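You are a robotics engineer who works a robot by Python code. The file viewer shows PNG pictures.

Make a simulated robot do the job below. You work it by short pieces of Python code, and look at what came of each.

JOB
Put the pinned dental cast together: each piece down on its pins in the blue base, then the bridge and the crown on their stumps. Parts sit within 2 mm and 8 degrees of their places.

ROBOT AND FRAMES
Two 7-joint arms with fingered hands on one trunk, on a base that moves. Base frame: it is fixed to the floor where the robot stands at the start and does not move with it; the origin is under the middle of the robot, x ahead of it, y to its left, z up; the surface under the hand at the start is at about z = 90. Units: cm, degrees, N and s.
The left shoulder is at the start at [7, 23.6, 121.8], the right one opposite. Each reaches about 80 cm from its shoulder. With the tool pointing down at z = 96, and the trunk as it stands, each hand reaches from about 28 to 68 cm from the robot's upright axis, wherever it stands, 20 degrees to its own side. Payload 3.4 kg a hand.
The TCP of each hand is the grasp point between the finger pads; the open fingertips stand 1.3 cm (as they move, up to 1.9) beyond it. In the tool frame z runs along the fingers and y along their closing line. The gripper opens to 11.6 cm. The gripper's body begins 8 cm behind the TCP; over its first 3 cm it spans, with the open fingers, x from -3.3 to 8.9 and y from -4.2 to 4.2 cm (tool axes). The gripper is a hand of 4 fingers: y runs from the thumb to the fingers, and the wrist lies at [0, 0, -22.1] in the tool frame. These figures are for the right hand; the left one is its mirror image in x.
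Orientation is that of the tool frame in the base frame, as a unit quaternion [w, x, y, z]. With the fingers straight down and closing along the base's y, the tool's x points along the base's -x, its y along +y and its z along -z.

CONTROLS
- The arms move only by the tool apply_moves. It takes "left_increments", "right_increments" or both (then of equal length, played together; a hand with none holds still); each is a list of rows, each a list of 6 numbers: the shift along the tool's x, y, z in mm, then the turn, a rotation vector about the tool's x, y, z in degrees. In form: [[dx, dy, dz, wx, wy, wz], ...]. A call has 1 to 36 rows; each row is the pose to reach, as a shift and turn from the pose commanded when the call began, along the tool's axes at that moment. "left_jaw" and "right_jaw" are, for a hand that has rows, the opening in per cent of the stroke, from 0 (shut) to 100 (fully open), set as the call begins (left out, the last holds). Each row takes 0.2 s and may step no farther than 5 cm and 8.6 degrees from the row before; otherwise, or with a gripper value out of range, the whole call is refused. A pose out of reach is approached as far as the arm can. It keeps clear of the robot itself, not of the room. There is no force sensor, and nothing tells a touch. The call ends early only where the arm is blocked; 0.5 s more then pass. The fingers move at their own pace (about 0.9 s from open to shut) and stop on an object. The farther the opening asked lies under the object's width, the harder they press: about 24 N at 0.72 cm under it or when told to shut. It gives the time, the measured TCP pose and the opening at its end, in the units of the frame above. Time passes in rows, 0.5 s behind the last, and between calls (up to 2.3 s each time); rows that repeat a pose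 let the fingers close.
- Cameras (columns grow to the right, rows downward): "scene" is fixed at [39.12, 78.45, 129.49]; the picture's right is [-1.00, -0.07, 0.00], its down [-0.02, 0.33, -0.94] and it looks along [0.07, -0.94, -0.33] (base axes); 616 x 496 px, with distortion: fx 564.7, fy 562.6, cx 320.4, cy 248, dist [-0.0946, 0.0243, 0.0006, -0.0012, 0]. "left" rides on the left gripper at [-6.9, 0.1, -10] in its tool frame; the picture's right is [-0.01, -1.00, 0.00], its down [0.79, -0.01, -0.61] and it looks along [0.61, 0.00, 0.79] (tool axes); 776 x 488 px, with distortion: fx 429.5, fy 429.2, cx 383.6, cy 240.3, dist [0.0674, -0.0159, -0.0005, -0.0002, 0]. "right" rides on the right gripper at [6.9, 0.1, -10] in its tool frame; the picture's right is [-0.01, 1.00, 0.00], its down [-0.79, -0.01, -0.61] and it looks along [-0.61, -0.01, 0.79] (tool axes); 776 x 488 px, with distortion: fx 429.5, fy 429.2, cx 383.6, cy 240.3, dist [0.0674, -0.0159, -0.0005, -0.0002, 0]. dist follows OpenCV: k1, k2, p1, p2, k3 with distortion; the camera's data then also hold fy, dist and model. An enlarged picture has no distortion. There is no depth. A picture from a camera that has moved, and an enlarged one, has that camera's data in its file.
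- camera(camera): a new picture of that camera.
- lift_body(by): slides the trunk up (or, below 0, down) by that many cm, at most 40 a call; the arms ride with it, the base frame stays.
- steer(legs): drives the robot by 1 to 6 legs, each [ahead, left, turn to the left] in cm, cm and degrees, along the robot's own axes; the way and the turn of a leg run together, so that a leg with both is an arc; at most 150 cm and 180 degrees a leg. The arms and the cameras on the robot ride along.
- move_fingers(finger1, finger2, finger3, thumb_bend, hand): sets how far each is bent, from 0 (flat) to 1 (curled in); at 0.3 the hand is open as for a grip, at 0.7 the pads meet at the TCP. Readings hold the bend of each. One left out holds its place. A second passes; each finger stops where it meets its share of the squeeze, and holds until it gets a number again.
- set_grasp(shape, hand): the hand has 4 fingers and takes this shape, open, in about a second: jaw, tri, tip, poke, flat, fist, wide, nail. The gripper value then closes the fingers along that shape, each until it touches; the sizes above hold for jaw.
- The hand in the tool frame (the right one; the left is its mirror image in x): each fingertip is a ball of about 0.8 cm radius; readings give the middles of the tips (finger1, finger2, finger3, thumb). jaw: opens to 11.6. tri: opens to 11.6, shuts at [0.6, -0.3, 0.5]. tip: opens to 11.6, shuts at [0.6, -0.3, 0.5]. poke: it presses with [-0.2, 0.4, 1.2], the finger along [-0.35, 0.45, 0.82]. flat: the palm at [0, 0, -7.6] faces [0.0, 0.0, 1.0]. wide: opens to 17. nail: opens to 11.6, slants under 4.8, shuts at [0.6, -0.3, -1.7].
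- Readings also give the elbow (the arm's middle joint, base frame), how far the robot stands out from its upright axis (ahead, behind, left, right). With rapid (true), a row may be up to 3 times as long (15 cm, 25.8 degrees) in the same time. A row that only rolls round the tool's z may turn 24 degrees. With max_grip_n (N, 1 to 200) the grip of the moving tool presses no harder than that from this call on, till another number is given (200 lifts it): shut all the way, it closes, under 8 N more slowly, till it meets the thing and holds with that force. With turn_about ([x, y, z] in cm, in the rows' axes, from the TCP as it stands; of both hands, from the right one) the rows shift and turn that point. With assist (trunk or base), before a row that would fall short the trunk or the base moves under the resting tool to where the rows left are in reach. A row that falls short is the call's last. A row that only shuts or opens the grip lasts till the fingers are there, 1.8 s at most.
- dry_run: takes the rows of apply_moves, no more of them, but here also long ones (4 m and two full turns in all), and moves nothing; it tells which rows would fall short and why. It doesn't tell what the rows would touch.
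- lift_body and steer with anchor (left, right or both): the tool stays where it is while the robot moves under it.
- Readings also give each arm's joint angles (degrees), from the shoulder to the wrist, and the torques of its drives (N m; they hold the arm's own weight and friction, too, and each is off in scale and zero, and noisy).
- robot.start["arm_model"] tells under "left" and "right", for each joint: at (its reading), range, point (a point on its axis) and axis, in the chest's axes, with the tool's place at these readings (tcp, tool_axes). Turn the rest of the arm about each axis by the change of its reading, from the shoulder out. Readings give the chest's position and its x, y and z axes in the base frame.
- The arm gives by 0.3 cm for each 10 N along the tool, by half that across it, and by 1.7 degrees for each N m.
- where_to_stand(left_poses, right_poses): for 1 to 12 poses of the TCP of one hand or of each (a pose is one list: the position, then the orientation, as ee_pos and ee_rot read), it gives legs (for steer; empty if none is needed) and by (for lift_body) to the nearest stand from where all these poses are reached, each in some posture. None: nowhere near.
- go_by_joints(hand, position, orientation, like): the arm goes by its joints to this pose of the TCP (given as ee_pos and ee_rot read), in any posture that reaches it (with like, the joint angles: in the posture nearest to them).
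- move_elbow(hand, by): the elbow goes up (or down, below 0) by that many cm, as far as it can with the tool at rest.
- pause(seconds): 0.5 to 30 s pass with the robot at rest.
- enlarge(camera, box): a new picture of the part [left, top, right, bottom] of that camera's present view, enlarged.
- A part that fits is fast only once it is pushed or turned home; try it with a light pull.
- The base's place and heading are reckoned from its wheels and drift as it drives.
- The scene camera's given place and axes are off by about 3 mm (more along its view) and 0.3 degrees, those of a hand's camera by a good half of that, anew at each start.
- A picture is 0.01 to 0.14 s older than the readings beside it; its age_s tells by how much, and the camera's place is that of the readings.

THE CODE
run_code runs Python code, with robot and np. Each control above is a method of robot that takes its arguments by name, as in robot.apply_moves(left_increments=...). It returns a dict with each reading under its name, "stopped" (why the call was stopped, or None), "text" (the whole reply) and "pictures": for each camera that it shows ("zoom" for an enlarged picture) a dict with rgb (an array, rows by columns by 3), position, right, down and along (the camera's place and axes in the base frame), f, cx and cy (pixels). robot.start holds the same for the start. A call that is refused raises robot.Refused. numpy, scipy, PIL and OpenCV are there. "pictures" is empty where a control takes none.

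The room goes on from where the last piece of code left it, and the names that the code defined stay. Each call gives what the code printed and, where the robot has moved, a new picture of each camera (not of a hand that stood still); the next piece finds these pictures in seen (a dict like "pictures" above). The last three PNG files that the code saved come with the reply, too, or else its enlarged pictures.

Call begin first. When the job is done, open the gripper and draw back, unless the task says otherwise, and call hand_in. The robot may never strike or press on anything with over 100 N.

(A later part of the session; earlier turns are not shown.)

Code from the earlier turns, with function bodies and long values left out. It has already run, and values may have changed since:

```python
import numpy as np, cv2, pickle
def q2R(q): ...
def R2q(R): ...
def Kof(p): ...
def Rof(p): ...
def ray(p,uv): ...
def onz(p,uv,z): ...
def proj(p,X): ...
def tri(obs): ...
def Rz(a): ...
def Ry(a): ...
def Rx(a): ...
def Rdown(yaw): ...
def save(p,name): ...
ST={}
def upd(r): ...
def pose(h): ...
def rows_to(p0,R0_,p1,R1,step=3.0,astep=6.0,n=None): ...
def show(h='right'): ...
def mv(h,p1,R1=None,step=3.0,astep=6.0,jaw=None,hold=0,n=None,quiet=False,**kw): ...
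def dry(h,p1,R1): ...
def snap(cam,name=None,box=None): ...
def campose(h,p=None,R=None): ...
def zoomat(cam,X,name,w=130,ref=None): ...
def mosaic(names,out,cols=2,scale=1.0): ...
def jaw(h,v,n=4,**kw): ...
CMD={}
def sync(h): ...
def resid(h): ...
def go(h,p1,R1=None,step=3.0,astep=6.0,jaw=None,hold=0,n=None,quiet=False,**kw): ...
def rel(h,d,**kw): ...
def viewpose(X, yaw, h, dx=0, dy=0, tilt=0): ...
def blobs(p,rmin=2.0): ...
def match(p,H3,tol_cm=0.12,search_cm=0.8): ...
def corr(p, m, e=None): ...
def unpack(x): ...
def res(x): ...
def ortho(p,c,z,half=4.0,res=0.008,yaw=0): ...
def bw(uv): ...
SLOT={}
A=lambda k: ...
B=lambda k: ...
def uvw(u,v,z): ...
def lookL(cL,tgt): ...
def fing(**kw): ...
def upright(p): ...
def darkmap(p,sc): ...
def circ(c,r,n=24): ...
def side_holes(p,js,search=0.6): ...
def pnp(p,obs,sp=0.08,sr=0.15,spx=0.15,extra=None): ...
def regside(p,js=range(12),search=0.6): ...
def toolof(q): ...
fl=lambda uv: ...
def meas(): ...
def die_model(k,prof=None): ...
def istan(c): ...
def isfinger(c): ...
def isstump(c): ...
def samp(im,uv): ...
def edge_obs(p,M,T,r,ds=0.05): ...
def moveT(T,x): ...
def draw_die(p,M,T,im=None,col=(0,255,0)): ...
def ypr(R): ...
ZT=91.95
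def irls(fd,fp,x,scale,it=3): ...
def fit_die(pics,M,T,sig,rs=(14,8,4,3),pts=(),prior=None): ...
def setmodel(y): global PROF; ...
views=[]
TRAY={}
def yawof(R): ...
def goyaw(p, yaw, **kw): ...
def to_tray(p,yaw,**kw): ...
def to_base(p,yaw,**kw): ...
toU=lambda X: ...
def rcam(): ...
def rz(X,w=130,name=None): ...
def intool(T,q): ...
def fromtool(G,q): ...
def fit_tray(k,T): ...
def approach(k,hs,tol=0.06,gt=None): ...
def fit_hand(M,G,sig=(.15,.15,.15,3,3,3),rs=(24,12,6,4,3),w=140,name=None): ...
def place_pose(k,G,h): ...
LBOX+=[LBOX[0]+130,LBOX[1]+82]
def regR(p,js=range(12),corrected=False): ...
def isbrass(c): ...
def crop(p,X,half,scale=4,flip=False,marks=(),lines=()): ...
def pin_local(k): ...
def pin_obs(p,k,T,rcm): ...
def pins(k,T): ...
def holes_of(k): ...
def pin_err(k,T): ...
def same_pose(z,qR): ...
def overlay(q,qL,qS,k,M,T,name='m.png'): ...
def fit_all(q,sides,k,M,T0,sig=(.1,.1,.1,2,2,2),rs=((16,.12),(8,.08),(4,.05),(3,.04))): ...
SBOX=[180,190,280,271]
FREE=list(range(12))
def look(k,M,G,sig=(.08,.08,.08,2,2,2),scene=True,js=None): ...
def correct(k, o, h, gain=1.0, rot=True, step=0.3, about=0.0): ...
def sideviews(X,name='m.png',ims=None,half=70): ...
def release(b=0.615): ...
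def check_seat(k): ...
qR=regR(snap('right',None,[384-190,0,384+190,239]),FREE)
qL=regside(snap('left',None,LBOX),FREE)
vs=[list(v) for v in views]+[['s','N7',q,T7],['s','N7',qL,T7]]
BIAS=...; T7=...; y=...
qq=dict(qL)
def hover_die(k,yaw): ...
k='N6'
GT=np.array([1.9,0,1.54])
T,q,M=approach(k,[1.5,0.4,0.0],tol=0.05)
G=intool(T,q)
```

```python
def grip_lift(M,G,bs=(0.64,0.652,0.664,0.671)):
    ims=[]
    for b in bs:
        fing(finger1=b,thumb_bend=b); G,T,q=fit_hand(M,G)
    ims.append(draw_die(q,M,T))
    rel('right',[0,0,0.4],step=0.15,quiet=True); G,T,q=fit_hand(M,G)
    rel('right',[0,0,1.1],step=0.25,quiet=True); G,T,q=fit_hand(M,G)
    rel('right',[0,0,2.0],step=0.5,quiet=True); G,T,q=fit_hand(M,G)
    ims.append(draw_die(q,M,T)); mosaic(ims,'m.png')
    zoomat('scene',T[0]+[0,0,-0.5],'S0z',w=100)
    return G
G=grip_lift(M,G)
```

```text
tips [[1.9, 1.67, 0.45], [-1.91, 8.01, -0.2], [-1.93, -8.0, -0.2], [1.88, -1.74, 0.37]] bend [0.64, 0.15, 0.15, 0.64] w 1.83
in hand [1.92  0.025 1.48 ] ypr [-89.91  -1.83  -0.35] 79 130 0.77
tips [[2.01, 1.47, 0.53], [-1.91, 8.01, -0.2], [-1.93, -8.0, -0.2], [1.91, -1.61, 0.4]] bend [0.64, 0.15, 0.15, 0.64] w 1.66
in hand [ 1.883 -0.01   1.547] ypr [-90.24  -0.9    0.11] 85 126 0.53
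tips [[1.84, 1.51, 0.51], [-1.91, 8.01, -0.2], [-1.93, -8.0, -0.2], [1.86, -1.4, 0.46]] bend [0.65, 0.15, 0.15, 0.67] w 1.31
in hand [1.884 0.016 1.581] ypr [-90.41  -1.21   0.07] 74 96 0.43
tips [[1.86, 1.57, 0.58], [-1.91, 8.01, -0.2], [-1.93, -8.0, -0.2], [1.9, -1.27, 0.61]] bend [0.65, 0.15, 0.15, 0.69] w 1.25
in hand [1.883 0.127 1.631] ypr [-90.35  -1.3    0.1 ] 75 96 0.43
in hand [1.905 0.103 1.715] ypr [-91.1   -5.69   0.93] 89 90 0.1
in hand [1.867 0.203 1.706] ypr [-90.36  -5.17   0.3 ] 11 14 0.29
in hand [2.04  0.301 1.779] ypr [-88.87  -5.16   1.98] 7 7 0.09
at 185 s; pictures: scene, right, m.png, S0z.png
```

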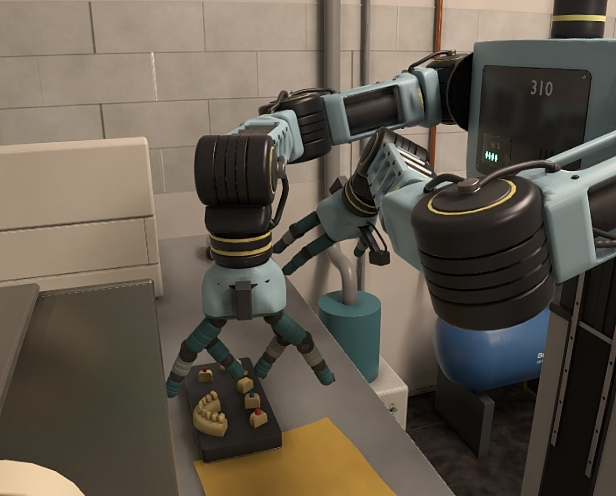

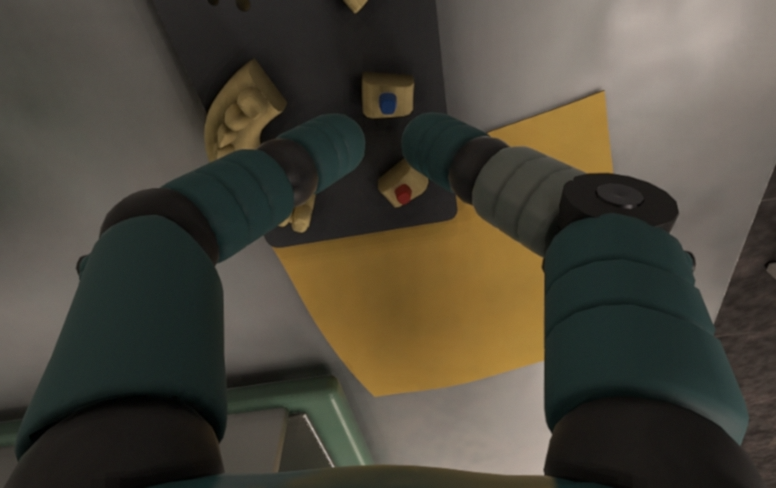

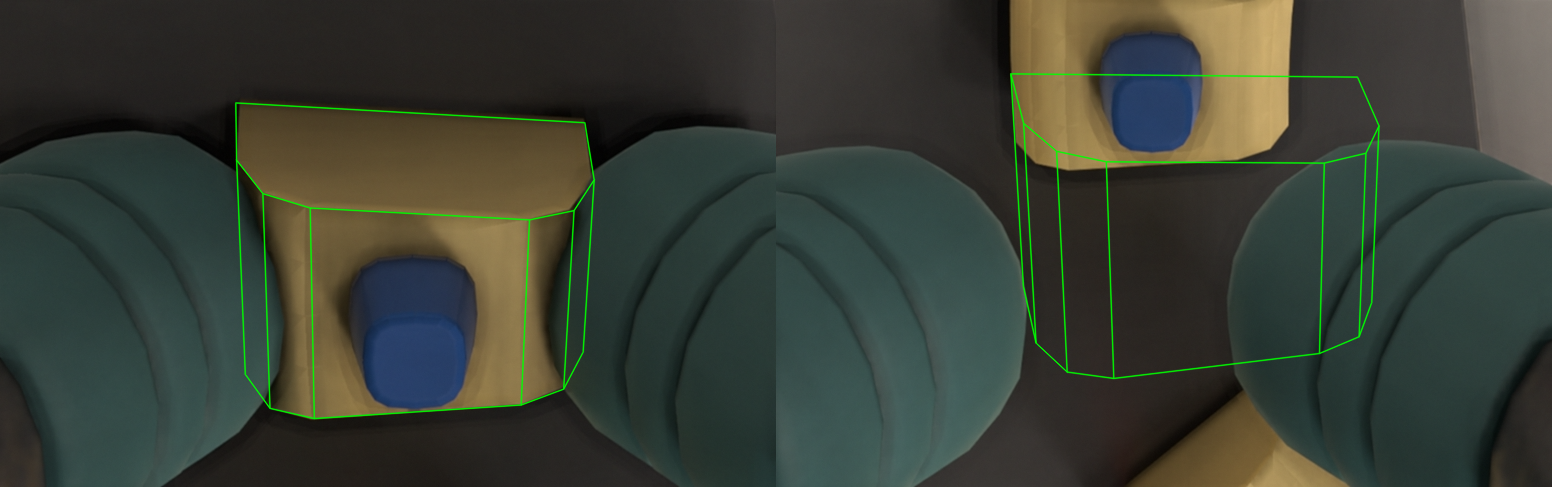

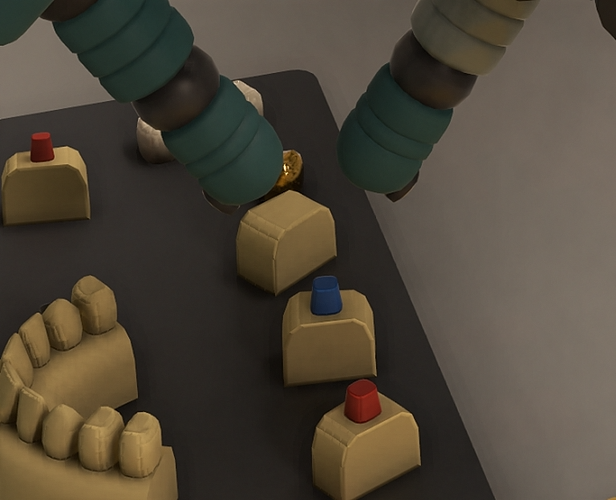

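```python
fing(finger1=0.615,thumb_bend=0.615)
T2,inf,q,M=fit_tray(k,(TRAY[k][0]+[-0.15,0,0],Rz(TRAY[k][1]))); print(T2[0],ypr(T2[1]),inf['inl'])
TRAY[k]=(T2[0]*[1,1,0]+[0,0,ZT],ypr(T2[1])[0])
GT=np.array([1.9,0,1.48])
T,q,M=approach(k,[1.0,0.3,0.0],tol=0.045); G=intool(T,q); print(G[0])
ims=[]
for b in (0.64,0.649,0.656):
    fing(finger1=b,thumb_bend=b); G,T,q=fit_hand(M,G); ims.append(draw_die(q,M,T))
rel('right',[0,0,0.35],step=0.12,quiet=True); G,T,q=fit_hand(M,G); ims.append(draw_die(q,M,T)); print(T[0])
mosaic(ims,'m.png'); z=zoomat('scene',T[0]+[0,0,0.5],'S0z',w=100)
```

```text
tips [[1.93, 2.12, 0.45], [-1.91, 8.01, -0.2], [-1.93, -8.0, -0.2], [1.8, -2.12, 0.46]] bend [0.61, 0.15, 0.15, 0.61] w 2.68
[51.006 26.087 91.803] [11.36 -0.08  0.29] 122
h 1.0 err [-0.19  0.03 -2.68] dyaw -0.8 die [51.   26.09 91.8 ] 121 164 0.55
h 1.0 err [0.02 0.04 0.03] dyaw 0.2 die [51.04 26.12 91.81] 106 159 0.55
h 0.3 err [ 0.02  0.04 -0.67] dyaw 0.3 die [51.04 26.12 91.8 ] 102 159 0.64
h 0.3 err [-0.05 -0.08  0.12] dyaw 0.3 die [51.1  26.07 91.85] 93 148 0.79
h 0.3 err [-0.05 -0.04  0.07] dyaw 0.2 die [51.11 25.92 91.96] 85 145 0.82
h 0.3 err [ 0.07  0.04 -0.01] dyaw 0.2 die [51.15 26.1  91.9 ] 92 153 0.83
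h 0.0 err [ 0.03  0.08 -0.35] dyaw 0.3 die [51.14 26.16 91.84] 79 146 0.88
h 0.0 err [0.01 0.02 0.02] dyaw 0.1 die [51.05 26.   91.86] 82 152 0.86
[ 1.886 -0.017  1.463]
tips [[1.89, 1.71, 0.36], [-1.91, 8.01, -0.2], [-1.93, -8.0, -0.2], [1.92, -1.93, 0.39]] bend [0.64, 0.15, 0.15, 0.62] w 2.12
in hand [ 1.901 -0.047  1.428] ypr [-89.35  -0.15   0.25] 84 157 0.92
tips [[1.89, 1.71, 0.36], [-1.91, 8.01, -0.2], [-1.93, -8.0, -0.2], [1.95, -1.73, 0.55]] bend [0.64, 0.15, 0.15, 0.64] w 1.93
in hand [ 1.918 -0.034  1.447] ypr [-89.66  -0.72  -0.88] 76 146 0.98
tips [[1.98, 1.58, 0.52], [-1.91, 8.01, -0.2], [-1.93, -8.0, -0.2], [1.88, -1.63, 0.42]] bend [0.65, 0.15, 0.15, 0.64] w 1.59
in hand [ 1.936 -0.112  1.445] ypr [-89.77  -1.28  -0.61] 83 117 0.5
in hand [ 1.906 -0.078  1.638] ypr [-89.51  -5.82  -1.62] 80 124 0.39
[51.091 26.033 92.124]
at 195 s; pictures: scene, right, m.png, S0z.png
```

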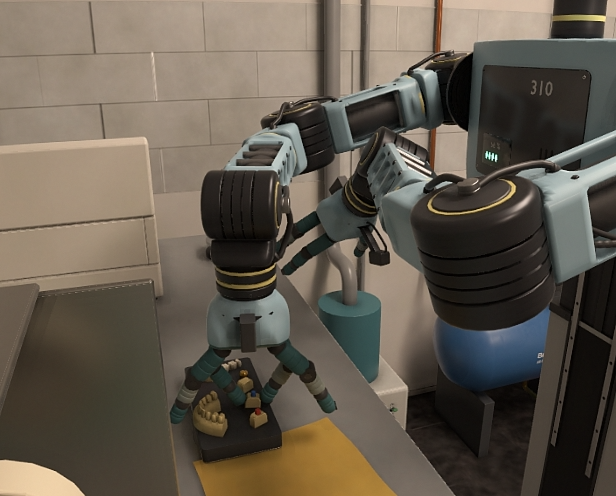

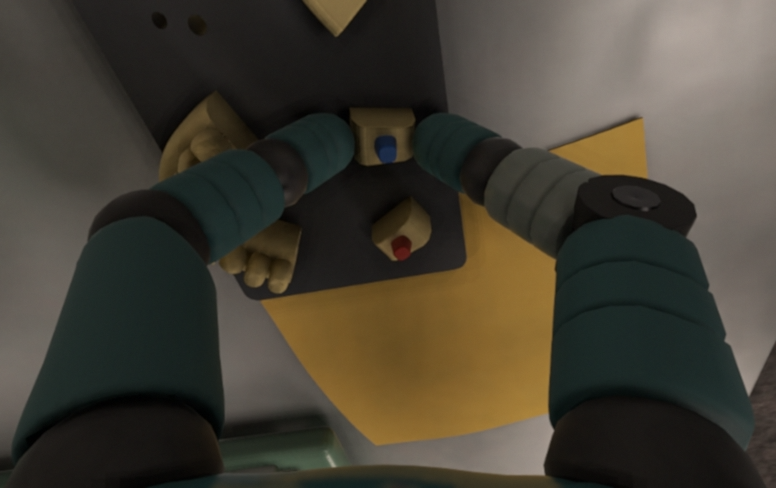

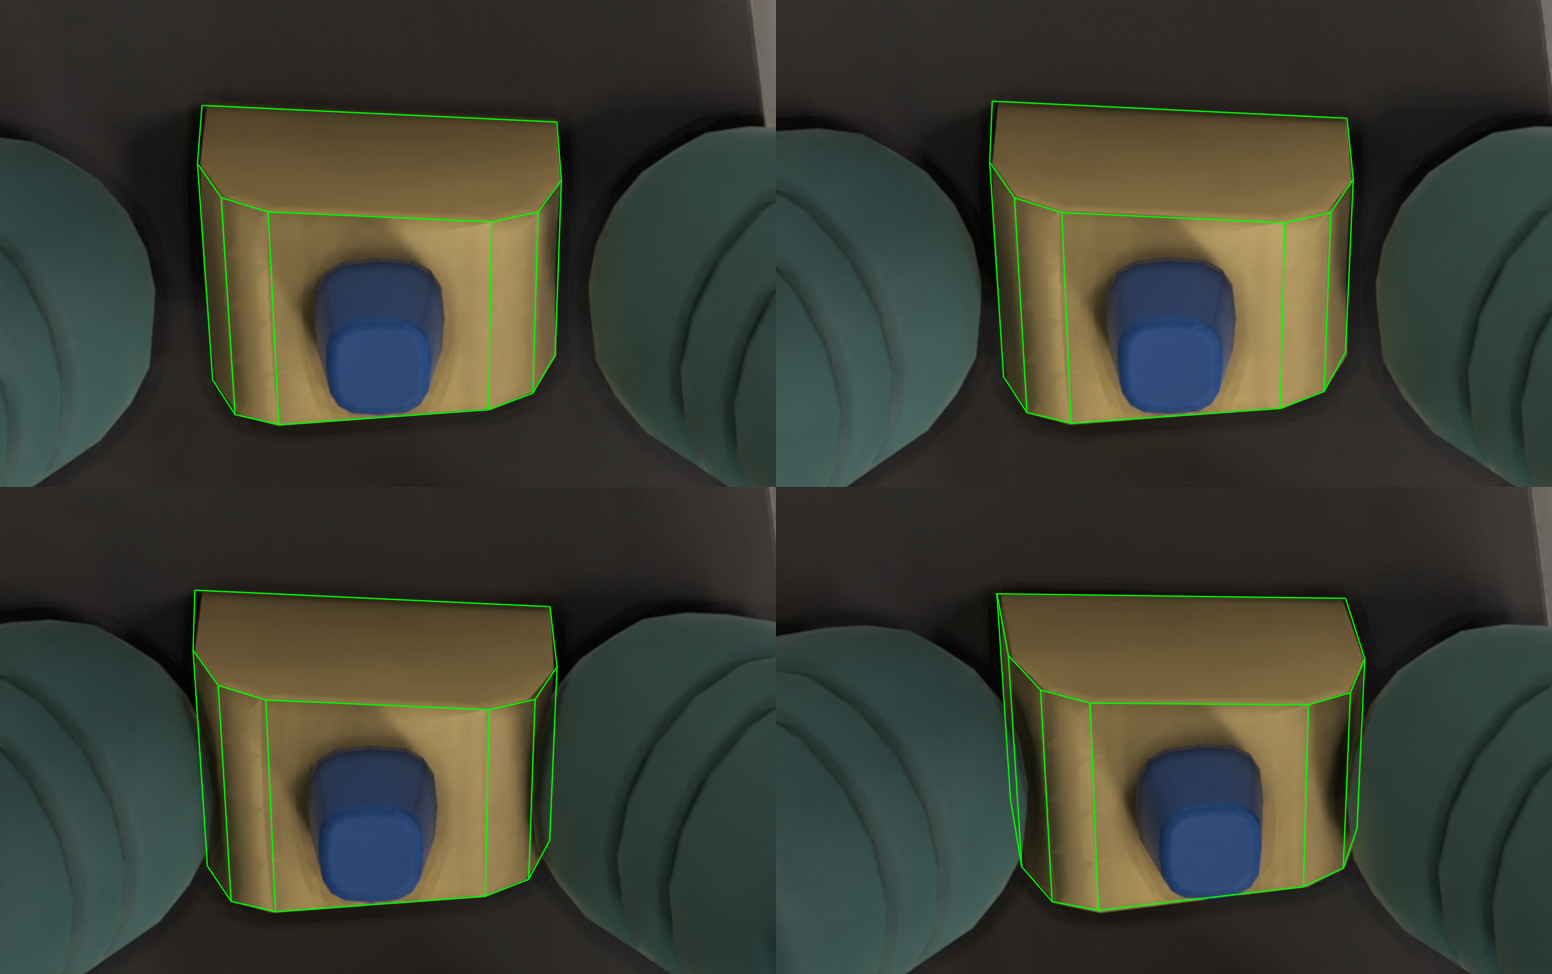

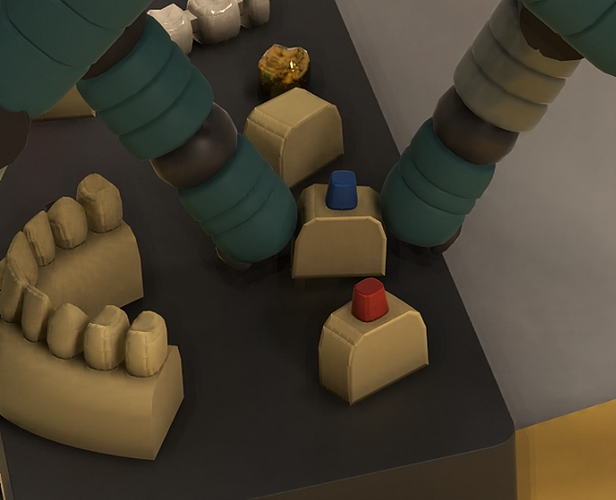

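```python
ims=[]
upd(robot.pause(seconds=3)); print(ST['right_fingertips']); G,T,q=fit_hand(M,G); ims.append(draw_die(q,M,T))
Rt=CMD['right'][1]
for i in range(2):
    rel('right',Rt@[0,-0.07,0],quiet=True,hold=1); G,T,q=fit_hand(M,G); ims.append(draw_die(q,M,T)); print(T[0],ST['right_fingertips'])
mosaic(ims,'m.png')
```

```text
[[1.83, 1.42, 0.39], [-1.91, 8.01, -0.2], [-1.93, -8.0, -0.2], [1.92, -1.46, 0.49]]
in hand [ 1.917 -0.08   1.698] ypr [-89.26  -3.84  -0.69] 75 124 0.67
in hand [ 1.928 -0.03   1.761] ypr [-89.1   -1.43  -0.62] 98 130 0.59
[51.124 26.061 92.005] [[1.83, 1.42, 0.39], [-1.91, 8.01, -0.2], [-1.93, -8.0, -0.2], [1.92, -1.46, 0.49]]
in hand [1.949 0.012 1.801] ypr [-89.01  -1.1   -0.58] 91 131 0.67
[51.09  26.045 91.976] [[1.83, 1.42, 0.39], [-1.91, 8.01, -0.2], [-1.93, -8.0, -0.2], [1.92, -1.46, 0.49]]
at 199 s; pictures: scene, m.png
```

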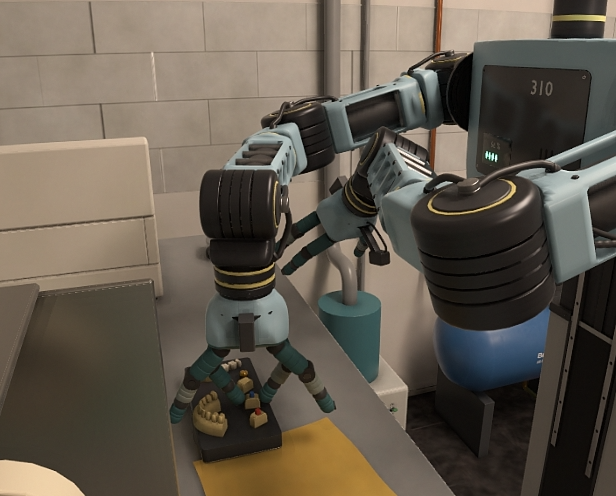

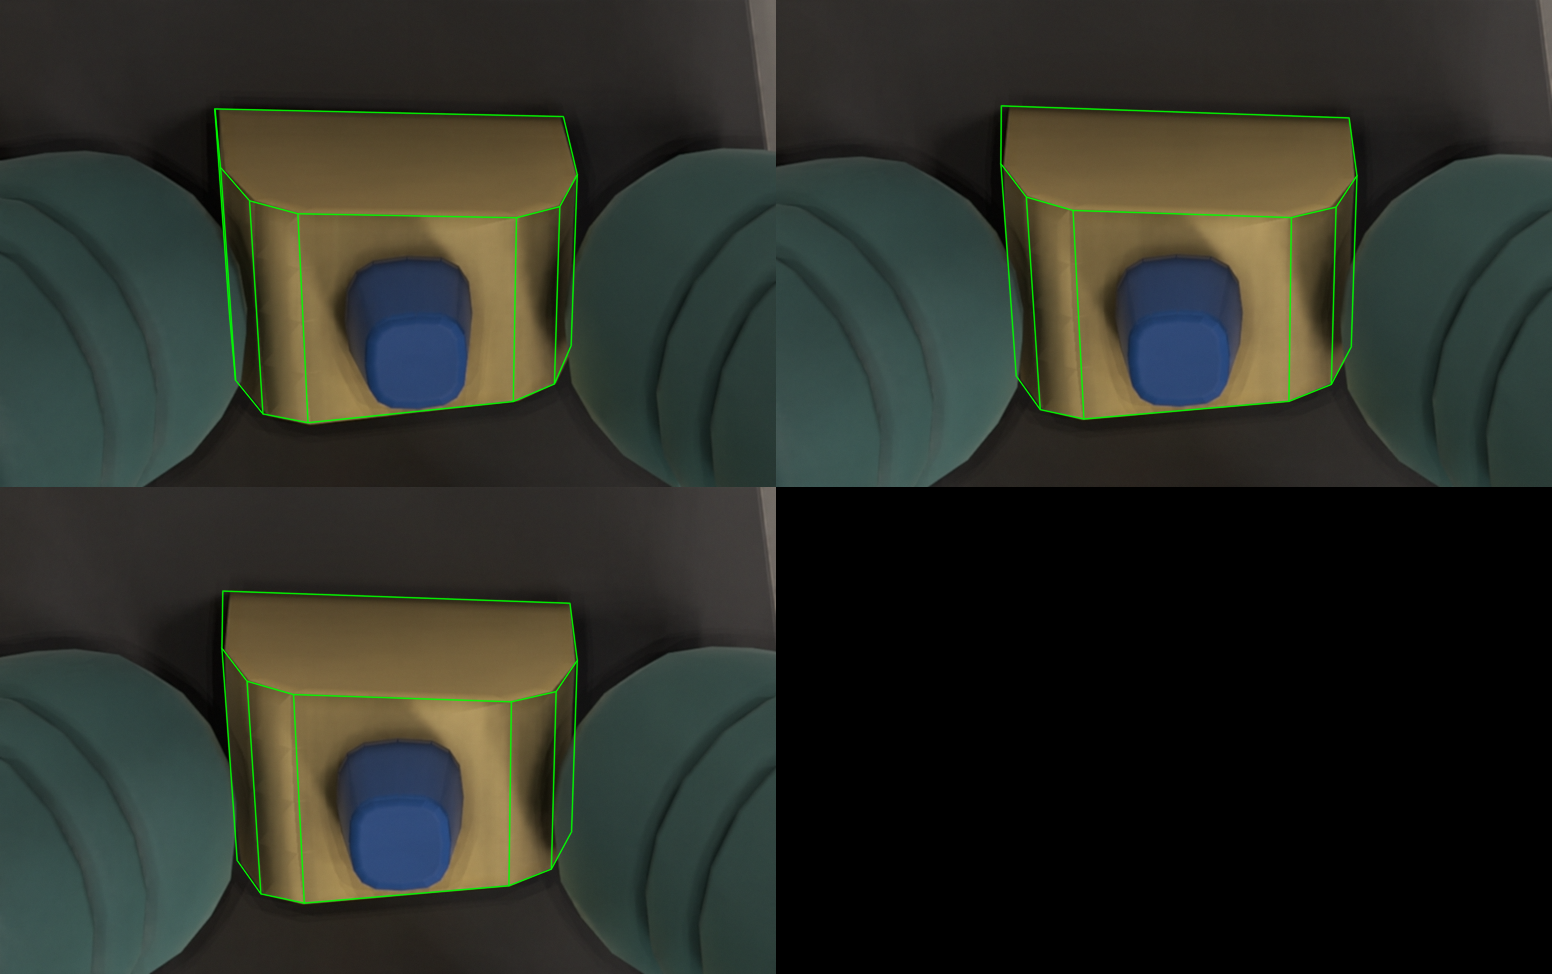

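```python
fing(finger1=0.62,thumb_bend=0.62)
GT=np.array([1.9,0,1.51])
T,q,M=approach(k,[0.0],tol=0.04); G=intool(T,q); print(G[0]); Gs0=G
ims=[]
for b1,bt in ((0.64,0.64),(0.652,0.652),(0.665,0.662),(0.69,0.662)):
    fing(finger1=b1,thumb_bend=bt); G,T,q=fit_hand(M,G); ims.append(draw_die(q,M,T))
mosaic(ims,'m.png')
```

```text
tips [[1.9, 1.94, 0.39], [-1.91, 8.01, -0.2], [-1.93, -8.0, -0.2], [1.92, -1.88, 0.49]] bend [0.62, 0.15, 0.15, 0.62] w 2.35
h 0.0 err [-0.01 -0.05 -0.29] dyaw 1.2 die [51.08 26.04 91.97] 95 148 0.72
h 0.0 err [-0.07  0.11  0.02] dyaw 0.3 die [51.12 26.01 91.9 ] 97 151 0.57
h 0.0 err [-0.08 -0.05 -0.  ] dyaw 0.3 die [51.06 26.11 91.96] 88 149 0.84
h 0.0 err [-0.01 -0.04 -0.03] dyaw 0.2 die [51.13 26.09 91.98] 84 144 0.71
[1.94  0.023 1.54 ]
tips [[1.87, 1.58, 0.46], [-1.91, 8.01, -0.2], [-1.93, -8.0, -0.2], [1.89, -1.75, 0.53]] bend [0.64, 0.15, 0.15, 0.64] w 1.82
in hand [ 1.926 -0.027  1.55 ] ypr [-90.07  -1.51  -0.63] 95 132 0.63
tips [[1.87, 1.58, 0.46], [-1.91, 8.01, -0.2], [-1.93, -8.0, -0.2], [1.86, -1.52, 0.53]] bend [0.65, 0.15, 0.15, 0.65] w 1.64
in hand [ 1.899 -0.015  1.575] ypr [-89.74  -1.3    0.02] 75 124 0.78
tips [[1.91, 1.49, 0.61], [-1.91, 8.01, -0.2], [-1.93, -8.0, -0.2], [1.93, -1.4, 0.48]] bend [0.65, 0.15, 0.15, 0.67] w 1.34
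in hand [ 1.942 -0.02   1.527] ypr [-90.42  -3.25  -0.54] 82 95 0.23
tips [[1.93, 1.36, 0.66], [-1.91, 8.01, -0.2], [-1.93, -8.0, -0.2], [1.93, -1.55, 0.65]] bend [0.66, 0.15, 0.15, 0.67] w 1.24
in hand [ 1.924 -0.191  1.662] ypr [-90.56  -2.38  -0.57] 70 95 0.36
at 206 s; pictures: scene, right, m.png
```

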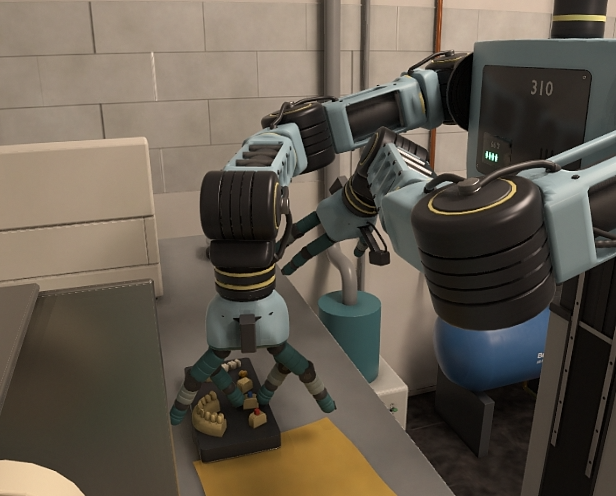

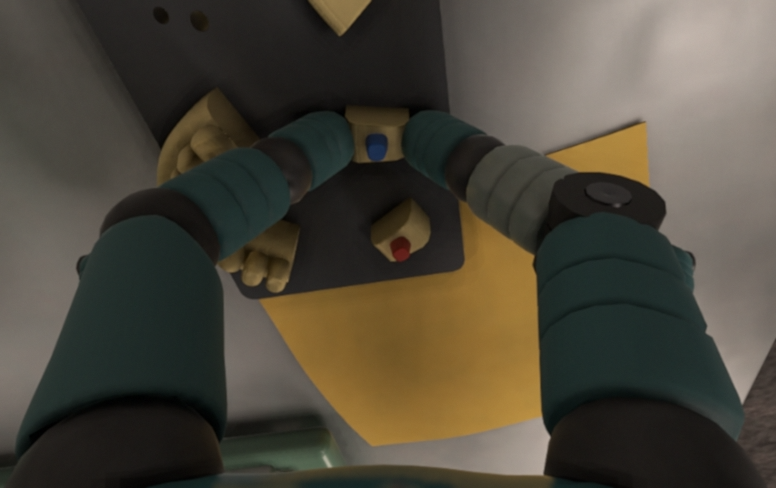

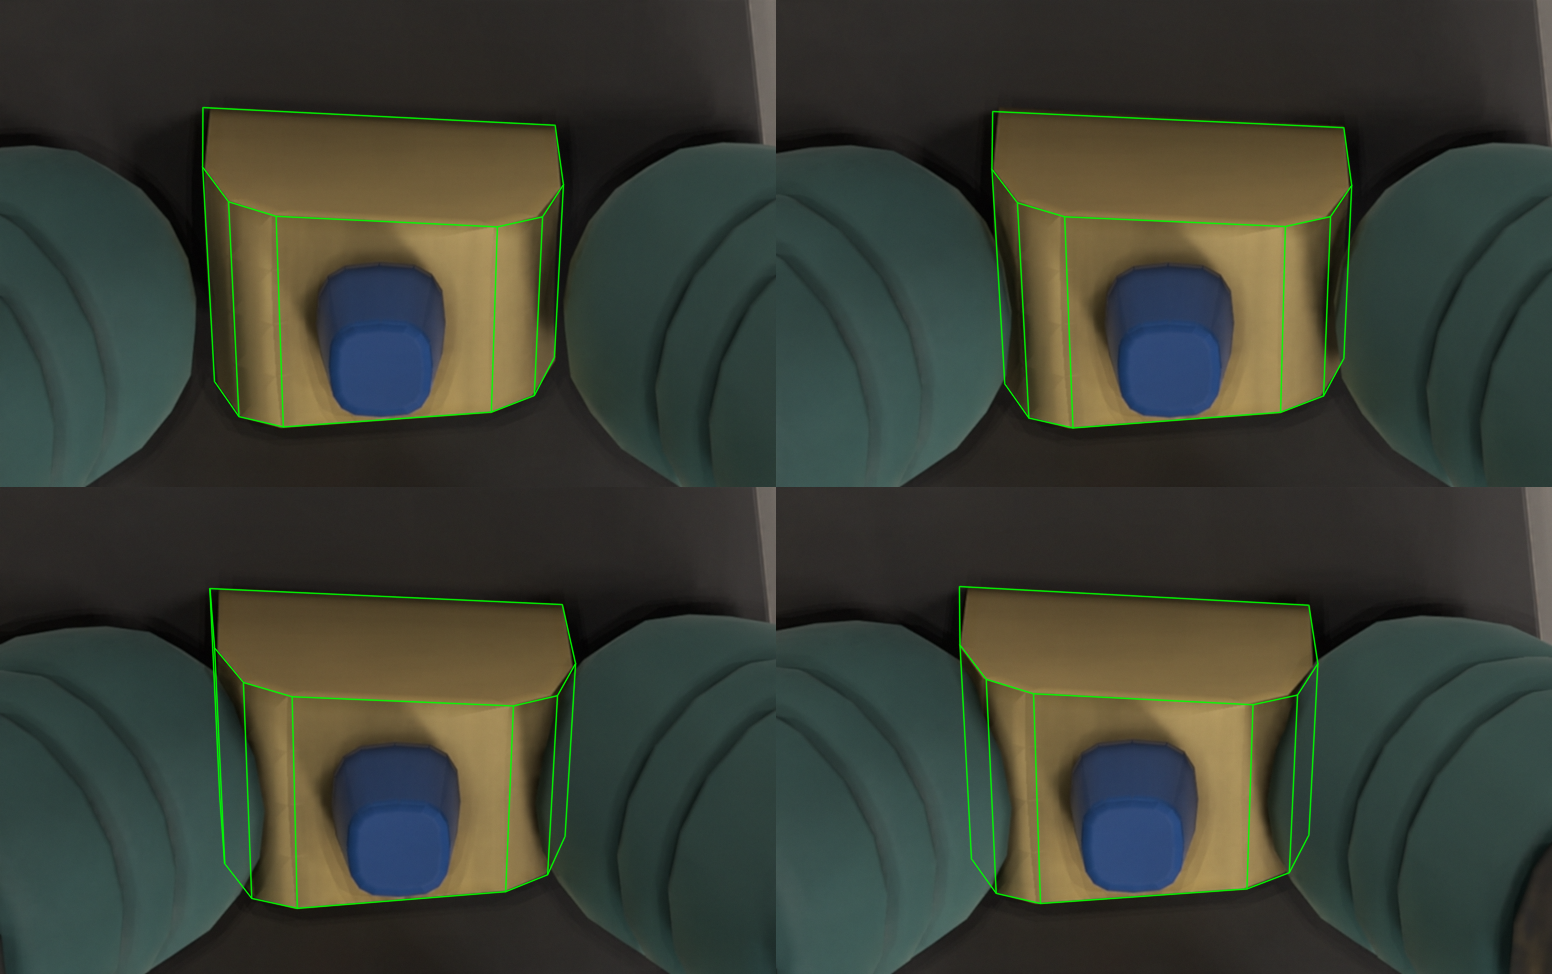

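```python
def lift_servo(M,G,lean0,steps=(0.12,0.12,0.15,0.2,0.25,0.3,0.3),pre=0.0):
    ims=[]; Rt=CMD['right'][1]
    if pre: rel('right',Rt@[0,pre,0],quiet=True,hold=1); G,T,q=fit_hand(M,G)
    for dz in steps:
        d=G[1][:2,2]-lean0; d=np.where(np.abs(d)>0.025,-d*1.0,0); d=np.clip(d,-0.08,0.08)
        rel('right',Rt@[d[0],d[1],0]+[0,0,dz],step=0.12,quiet=True); G,T,q=fit_hand(M,G); print('   side',d,'z',T[0][2].round(2),ST['right_fingertips'][0],ST['right_fingertips'][3])
        ims.append(draw_die(q,M,T)[:,100:680])
        if G[0][2]>1.85: print('slipping'); break
    mosaic(ims,'m.png',cols=4,scale=0.7); return G,T
G,T=lift_servo(M,G,Gs0[1][:2,2]+[0,0.02],pre=0.1,steps=(0.12,0.12,0.15,0.2))
z=zoomat('scene',T[0]+[0,0,0.5],'S0z',w=100)
```

```text
in hand [ 1.926 -0.147  1.664] ypr [-90.65  -2.5   -0.55] 74 93 0.33
in hand [ 1.905 -0.134  1.705] ypr [-89.97  -2.35  -0.07] 56 100 0.79
   side [0. 0.] z 91.81 [1.93, 1.36, 0.66] [1.89, -1.32, 0.6]
in hand [ 1.952 -0.229  1.659] ypr [-89.96  -1.72  -0.6 ] 80 92 0.22
   side [0. 0.] z 92.04 [1.94, 1.21, 0.54] [1.98, -1.48, 0.56]
in hand [ 1.977 -0.243  1.68 ] ypr [-89.23  -2.19  -1.11] 89 93 0.13
   side [0. 0.] z 92.07 [1.94, 1.21, 0.54] [1.98, -1.48, 0.56]
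in hand [ 1.976 -0.217  2.025] ypr [-89.95  -5.71  -0.51] 78 108 0.29
   side [0. 0.] z 92.27 [1.94, 1.09, 0.67] [1.93, -1.32, 0.42]
slipping
at 210 s; pictures: scene, right, m.png, S0z.png
```

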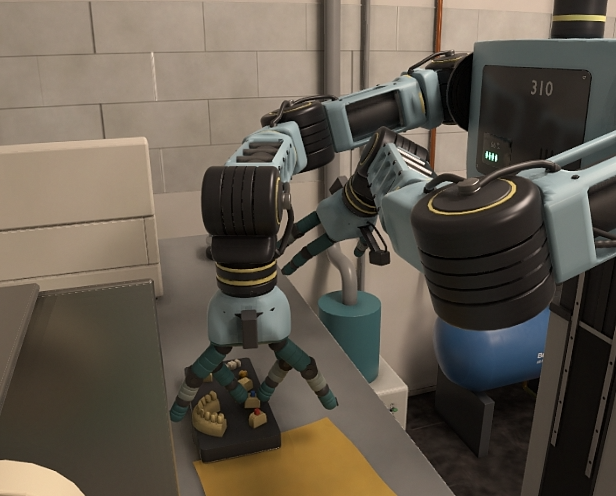

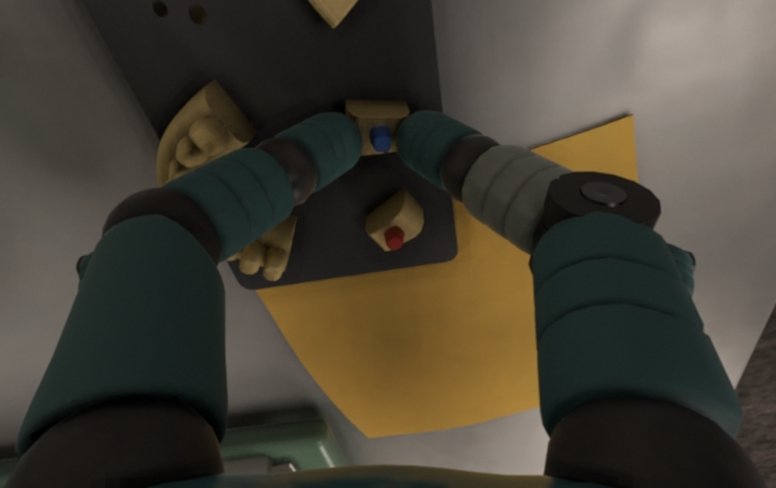

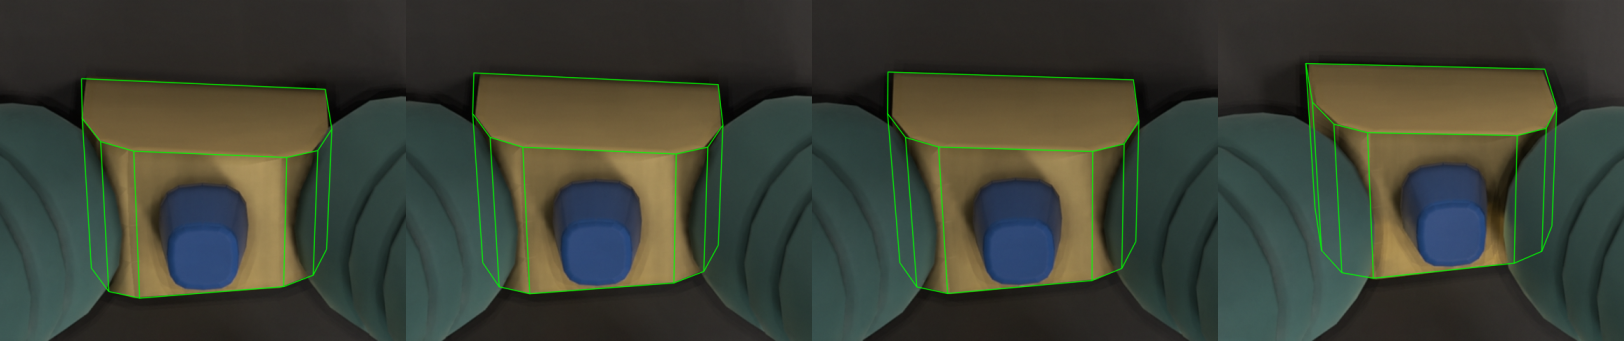

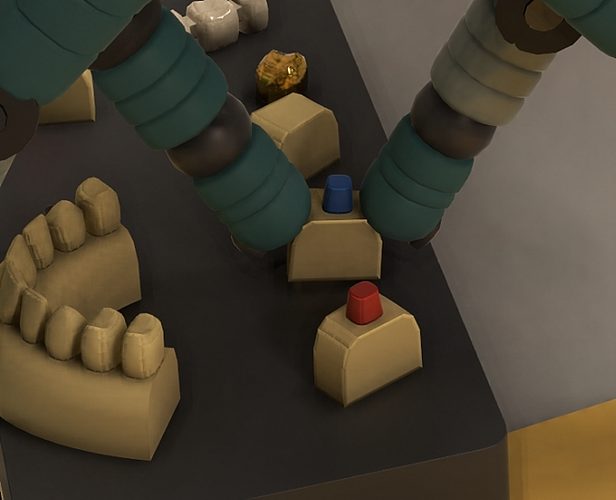

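```python
fing(finger1=0.645,thumb_bend=0.645); fing(finger1=0.615,thumb_bend=0.615)
rel('right',[0,0,7],step=1.0,quiet=True)
r=upd(robot.set_grasp(shape='nail',hand='right')); print(ST['right_fingertips'])
ims=[]
for v in (40,26,15,5):
    jaw('right',v,n=5)
    pt,Rt=pose('right'); ims.append(zoomat('scene',pt+Rt@[0,0,-2],None,w=130)['rgb'])
mosaic(ims,'m.png')
```

```text
tips [[1.87, 1.75, 0.43], [-1.91, 8.01, -0.2], [-1.93, -8.0, -0.2], [1.89, -1.74, 0.6]] bend [0.64, 0.15, 0.15, 0.64] w 1.87
tips [[1.93, 2.12, 0.48], [-1.91, 8.01, -0.2], [-1.93, -8.0, -0.2], [1.92, -2.15, 0.51]] bend [0.61, 0.15, 0.15, 0.61] w 2.68
[[1.87, 6.41, 0.46], [-1.87, 6.67, 0.37], [-1.94, -6.71, 0.42], [1.91, -6.5, 0.52]]
jaw 40 w 4.65 [[1.86, 2.78, -1.46], [-1.88, 2.84, -1.41], [-1.92, -2.77, -1.36], [1.94, -2.82, -1.43]] [0.58, 0.58, 0.58, 0.48] [50.49, 27.83, 101.06]
jaw 26 w 2.93 [[1.9, 2.34, -1.71], [-1.9, 2.28, -1.7], [-1.85, -2.33, -1.61], [1.86, -2.3, -1.7]] [0.64, 0.64, 0.64, 0.48] [50.49, 27.83, 101.06]
jaw 15 w 1.76 [[1.91, 1.69, -1.71], [-1.91, 1.64, -1.79], [-1.91, -1.63, -1.71], [1.93, -1.64, -1.65]] [0.7, 0.7, 0.7, 0.48] [50.49, 27.83, 101.06]
jaw 5 w 0.57 [[1.91, 1.08, -1.79], [-1.97, 1.06, -1.9], [-1.91, -1.14, -1.86], [1.86, -1.03, -1.81]] [0.74, 0.74, 0.74, 0.49] [50.49, 27.83, 101.06]
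at 222 s; pictures: scene, right, m.png
```

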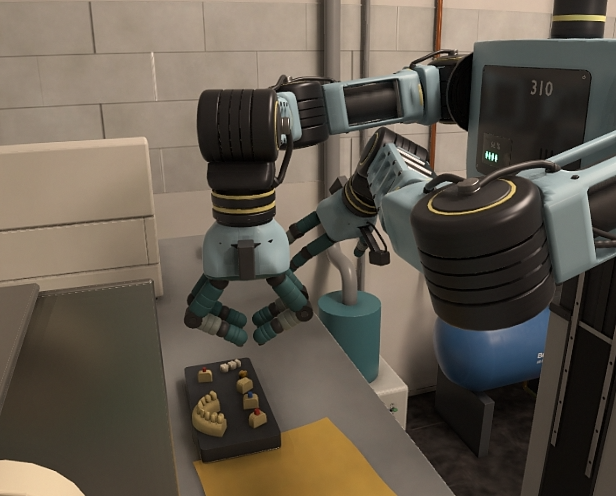

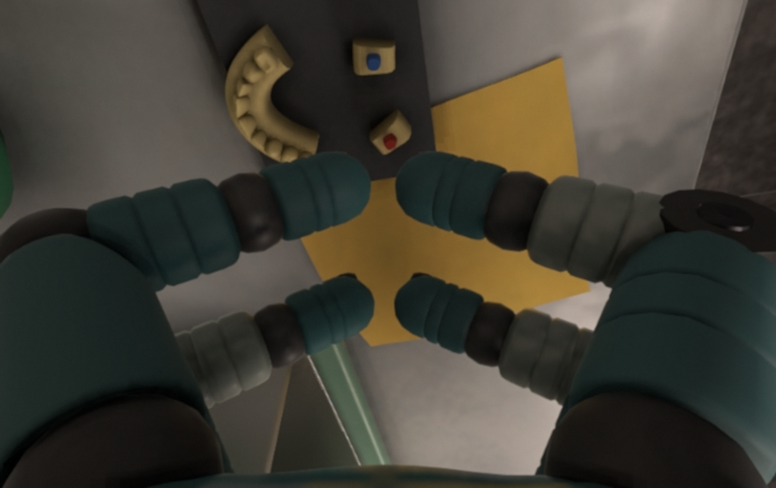

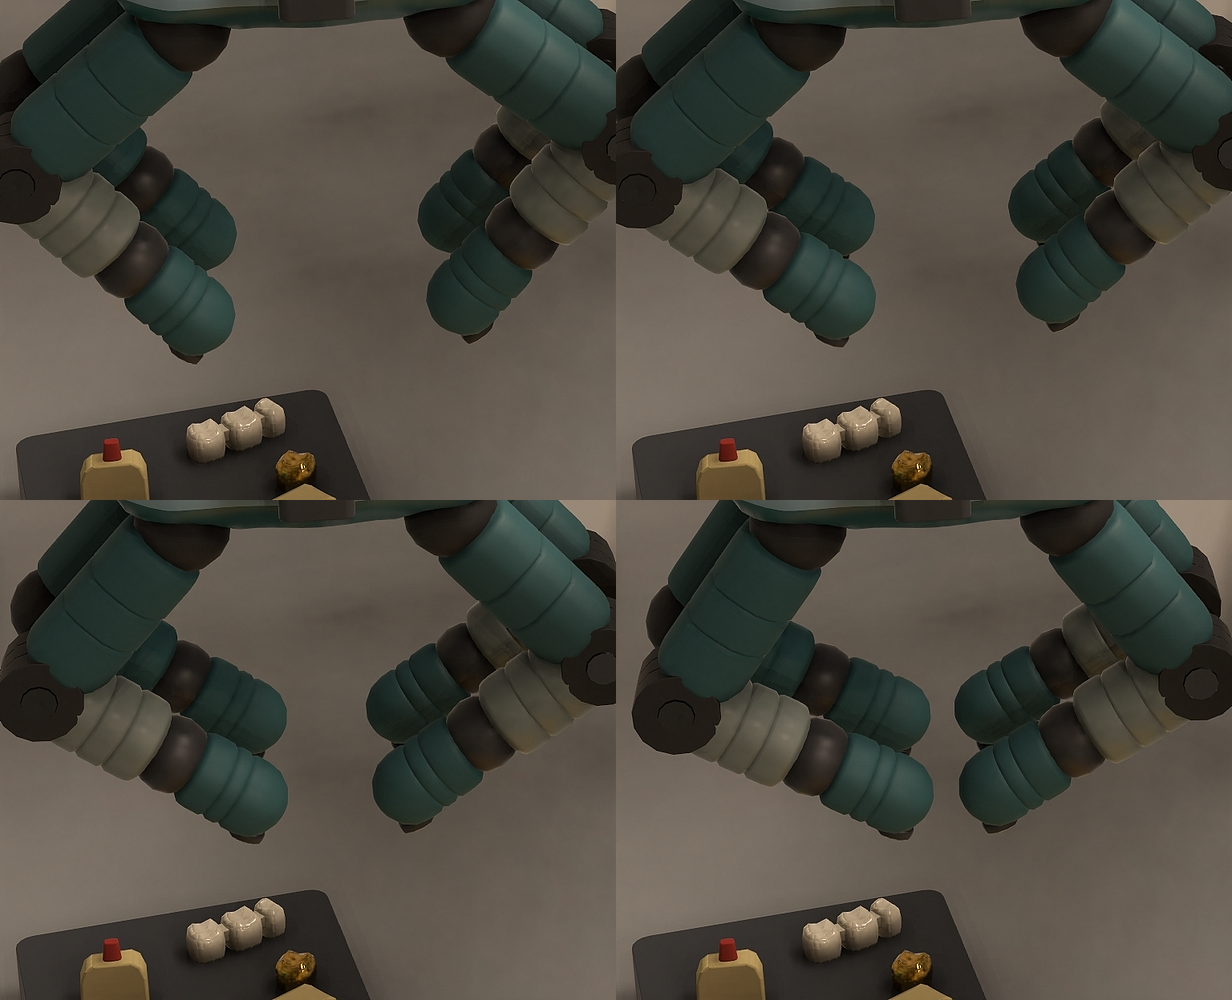

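```python
r=upd(robot.set_grasp(shape='tip',hand='right')); jaw('right',25,n=5)
fing(finger1=0.612,thumb_bend=0.612,finger2=0.15,finger3=0.15); upd(robot.pause(seconds=1)); print(ST['right_fingertips'])
def lift(by):
    r=upd(robot.lift_body(by=float(by)))
    for h in CMD: CMD[h]=(CMD[h][0]+[0,0,by],CMD[h][1])
    return r
rel('right',[0,0,-4],step=1.0,quiet=True)
T,q,M=approach(k,[2.0],tol=0.08); Gp=intool(T,q); g0=Gp[0].copy()
for by in (-0.3,-0.3,-0.5,0.3,0.3,0.5,1.0,-1.0):
    t0=ST['time']; r=lift(by); T,inf,q,M=fit_tray(k,T); Gp=intool(T,q)
    print(by,(Gp[0]-g0).round(3),resid('right')[0].round(2),ST['trunk travel left (down, up)'],ST['right_joint angles'],round(ST['time']-t0,1))
```

```text
jaw 25 w 2.82 [[1.9, 2.26, 0.47], [-1.87, 2.35, 0.43], [-1.93, -2.24, 0.52], [1.88, -2.21, 0.49]] [0.6, 0.6, 0.6, 0.6] [50.49, 27.83, 101.06]
tips [[1.85, 2.08, 0.5], [-1.92, 4.81, 0.56], [-1.92, -4.83, 0.6], [1.93, -2.06, 0.51]] bend [0.61, 0.43, 0.42, 0.61] w 2.74
[[1.85, 2.08, 0.5], [-1.93, 6.35, 0.29], [-1.85, -6.53, 0.34], [1.93, -2.06, 0.51]]
h 2.0 err [ 0.33 -0.   -1.59] dyaw 0.0 die [51.13 26.13 91.81] 120 164 0.58
h 2.0 err [-0.    0.06 -0.11] dyaw 0.0 die [51.15 26.11 91.9 ] 111 156 0.52
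h 2.0 err [-0.03  0.04 -0.  ] dyaw 0.1 die [51.19 26.21 91.95] 118 153 0.47
-0.3 [ 0.052  0.017 -0.371] [ 0.24 -0.2  -0.06] [-74.5, 19.5] [77.4, 2.0, -85.3, 71.1, -103.5, 89.9, 79.2] 0.8
-0.3 [ 0.047  0.037 -0.657] [ 0.27 -0.03 -0.15] [-74.2, 19.8] [77.2, 1.9, -85.5, 70.8, -103.7, 89.6, 79.1] 0.9
-0.5 [ 0.005  0.033 -1.168] [ 0.18  0.01 -0.11] [-73.7, 20.3] [77.7, 2.0, -85.6, 71.0, -103.2, 89.8, 79.2] 0.7
0.3 [-0.001  0.048 -0.892] [ 0.26 -0.06 -0.2 ] [-74.0, 20.0] [77.8, 2.0, -85.6, 70.9, -103.1, 89.8, 79.2] 0.8
0.3 [ 0.052  0.063 -0.609] [ 0.22 -0.12 -0.13] [-74.3, 19.7] [77.6, 2.0, -85.4, 71.1, -103.3, 89.9, 79.2] 0.6
0.5 [ 0.058 -0.047 -0.089] [ 0.1  -0.12 -0.12] [-74.8, 19.2] [77.5, 1.9, -85.3, 71.1, -103.4, 90.0, 79.3] 0.8
1.0 [ 0.036 -0.006  0.891] [ 0.03  0.03 -0.13] [-75.8, 18.2] [78.1, 2.0, -85.9, 71.1, -102.7, 89.7, 79.4] 0.7
-1.0 [ 0.056  0.027 -0.013] [ 0.33 -0.12 -0.  ] [-74.8, 19.2] [77.2, 1.8, -85.5, 70.7, -103.6, 89.6, 79.0] 0.8
at 237 s; pictures: scene, right, 511_zoom.png, 513_zoom.png, 515_zoom.png
```

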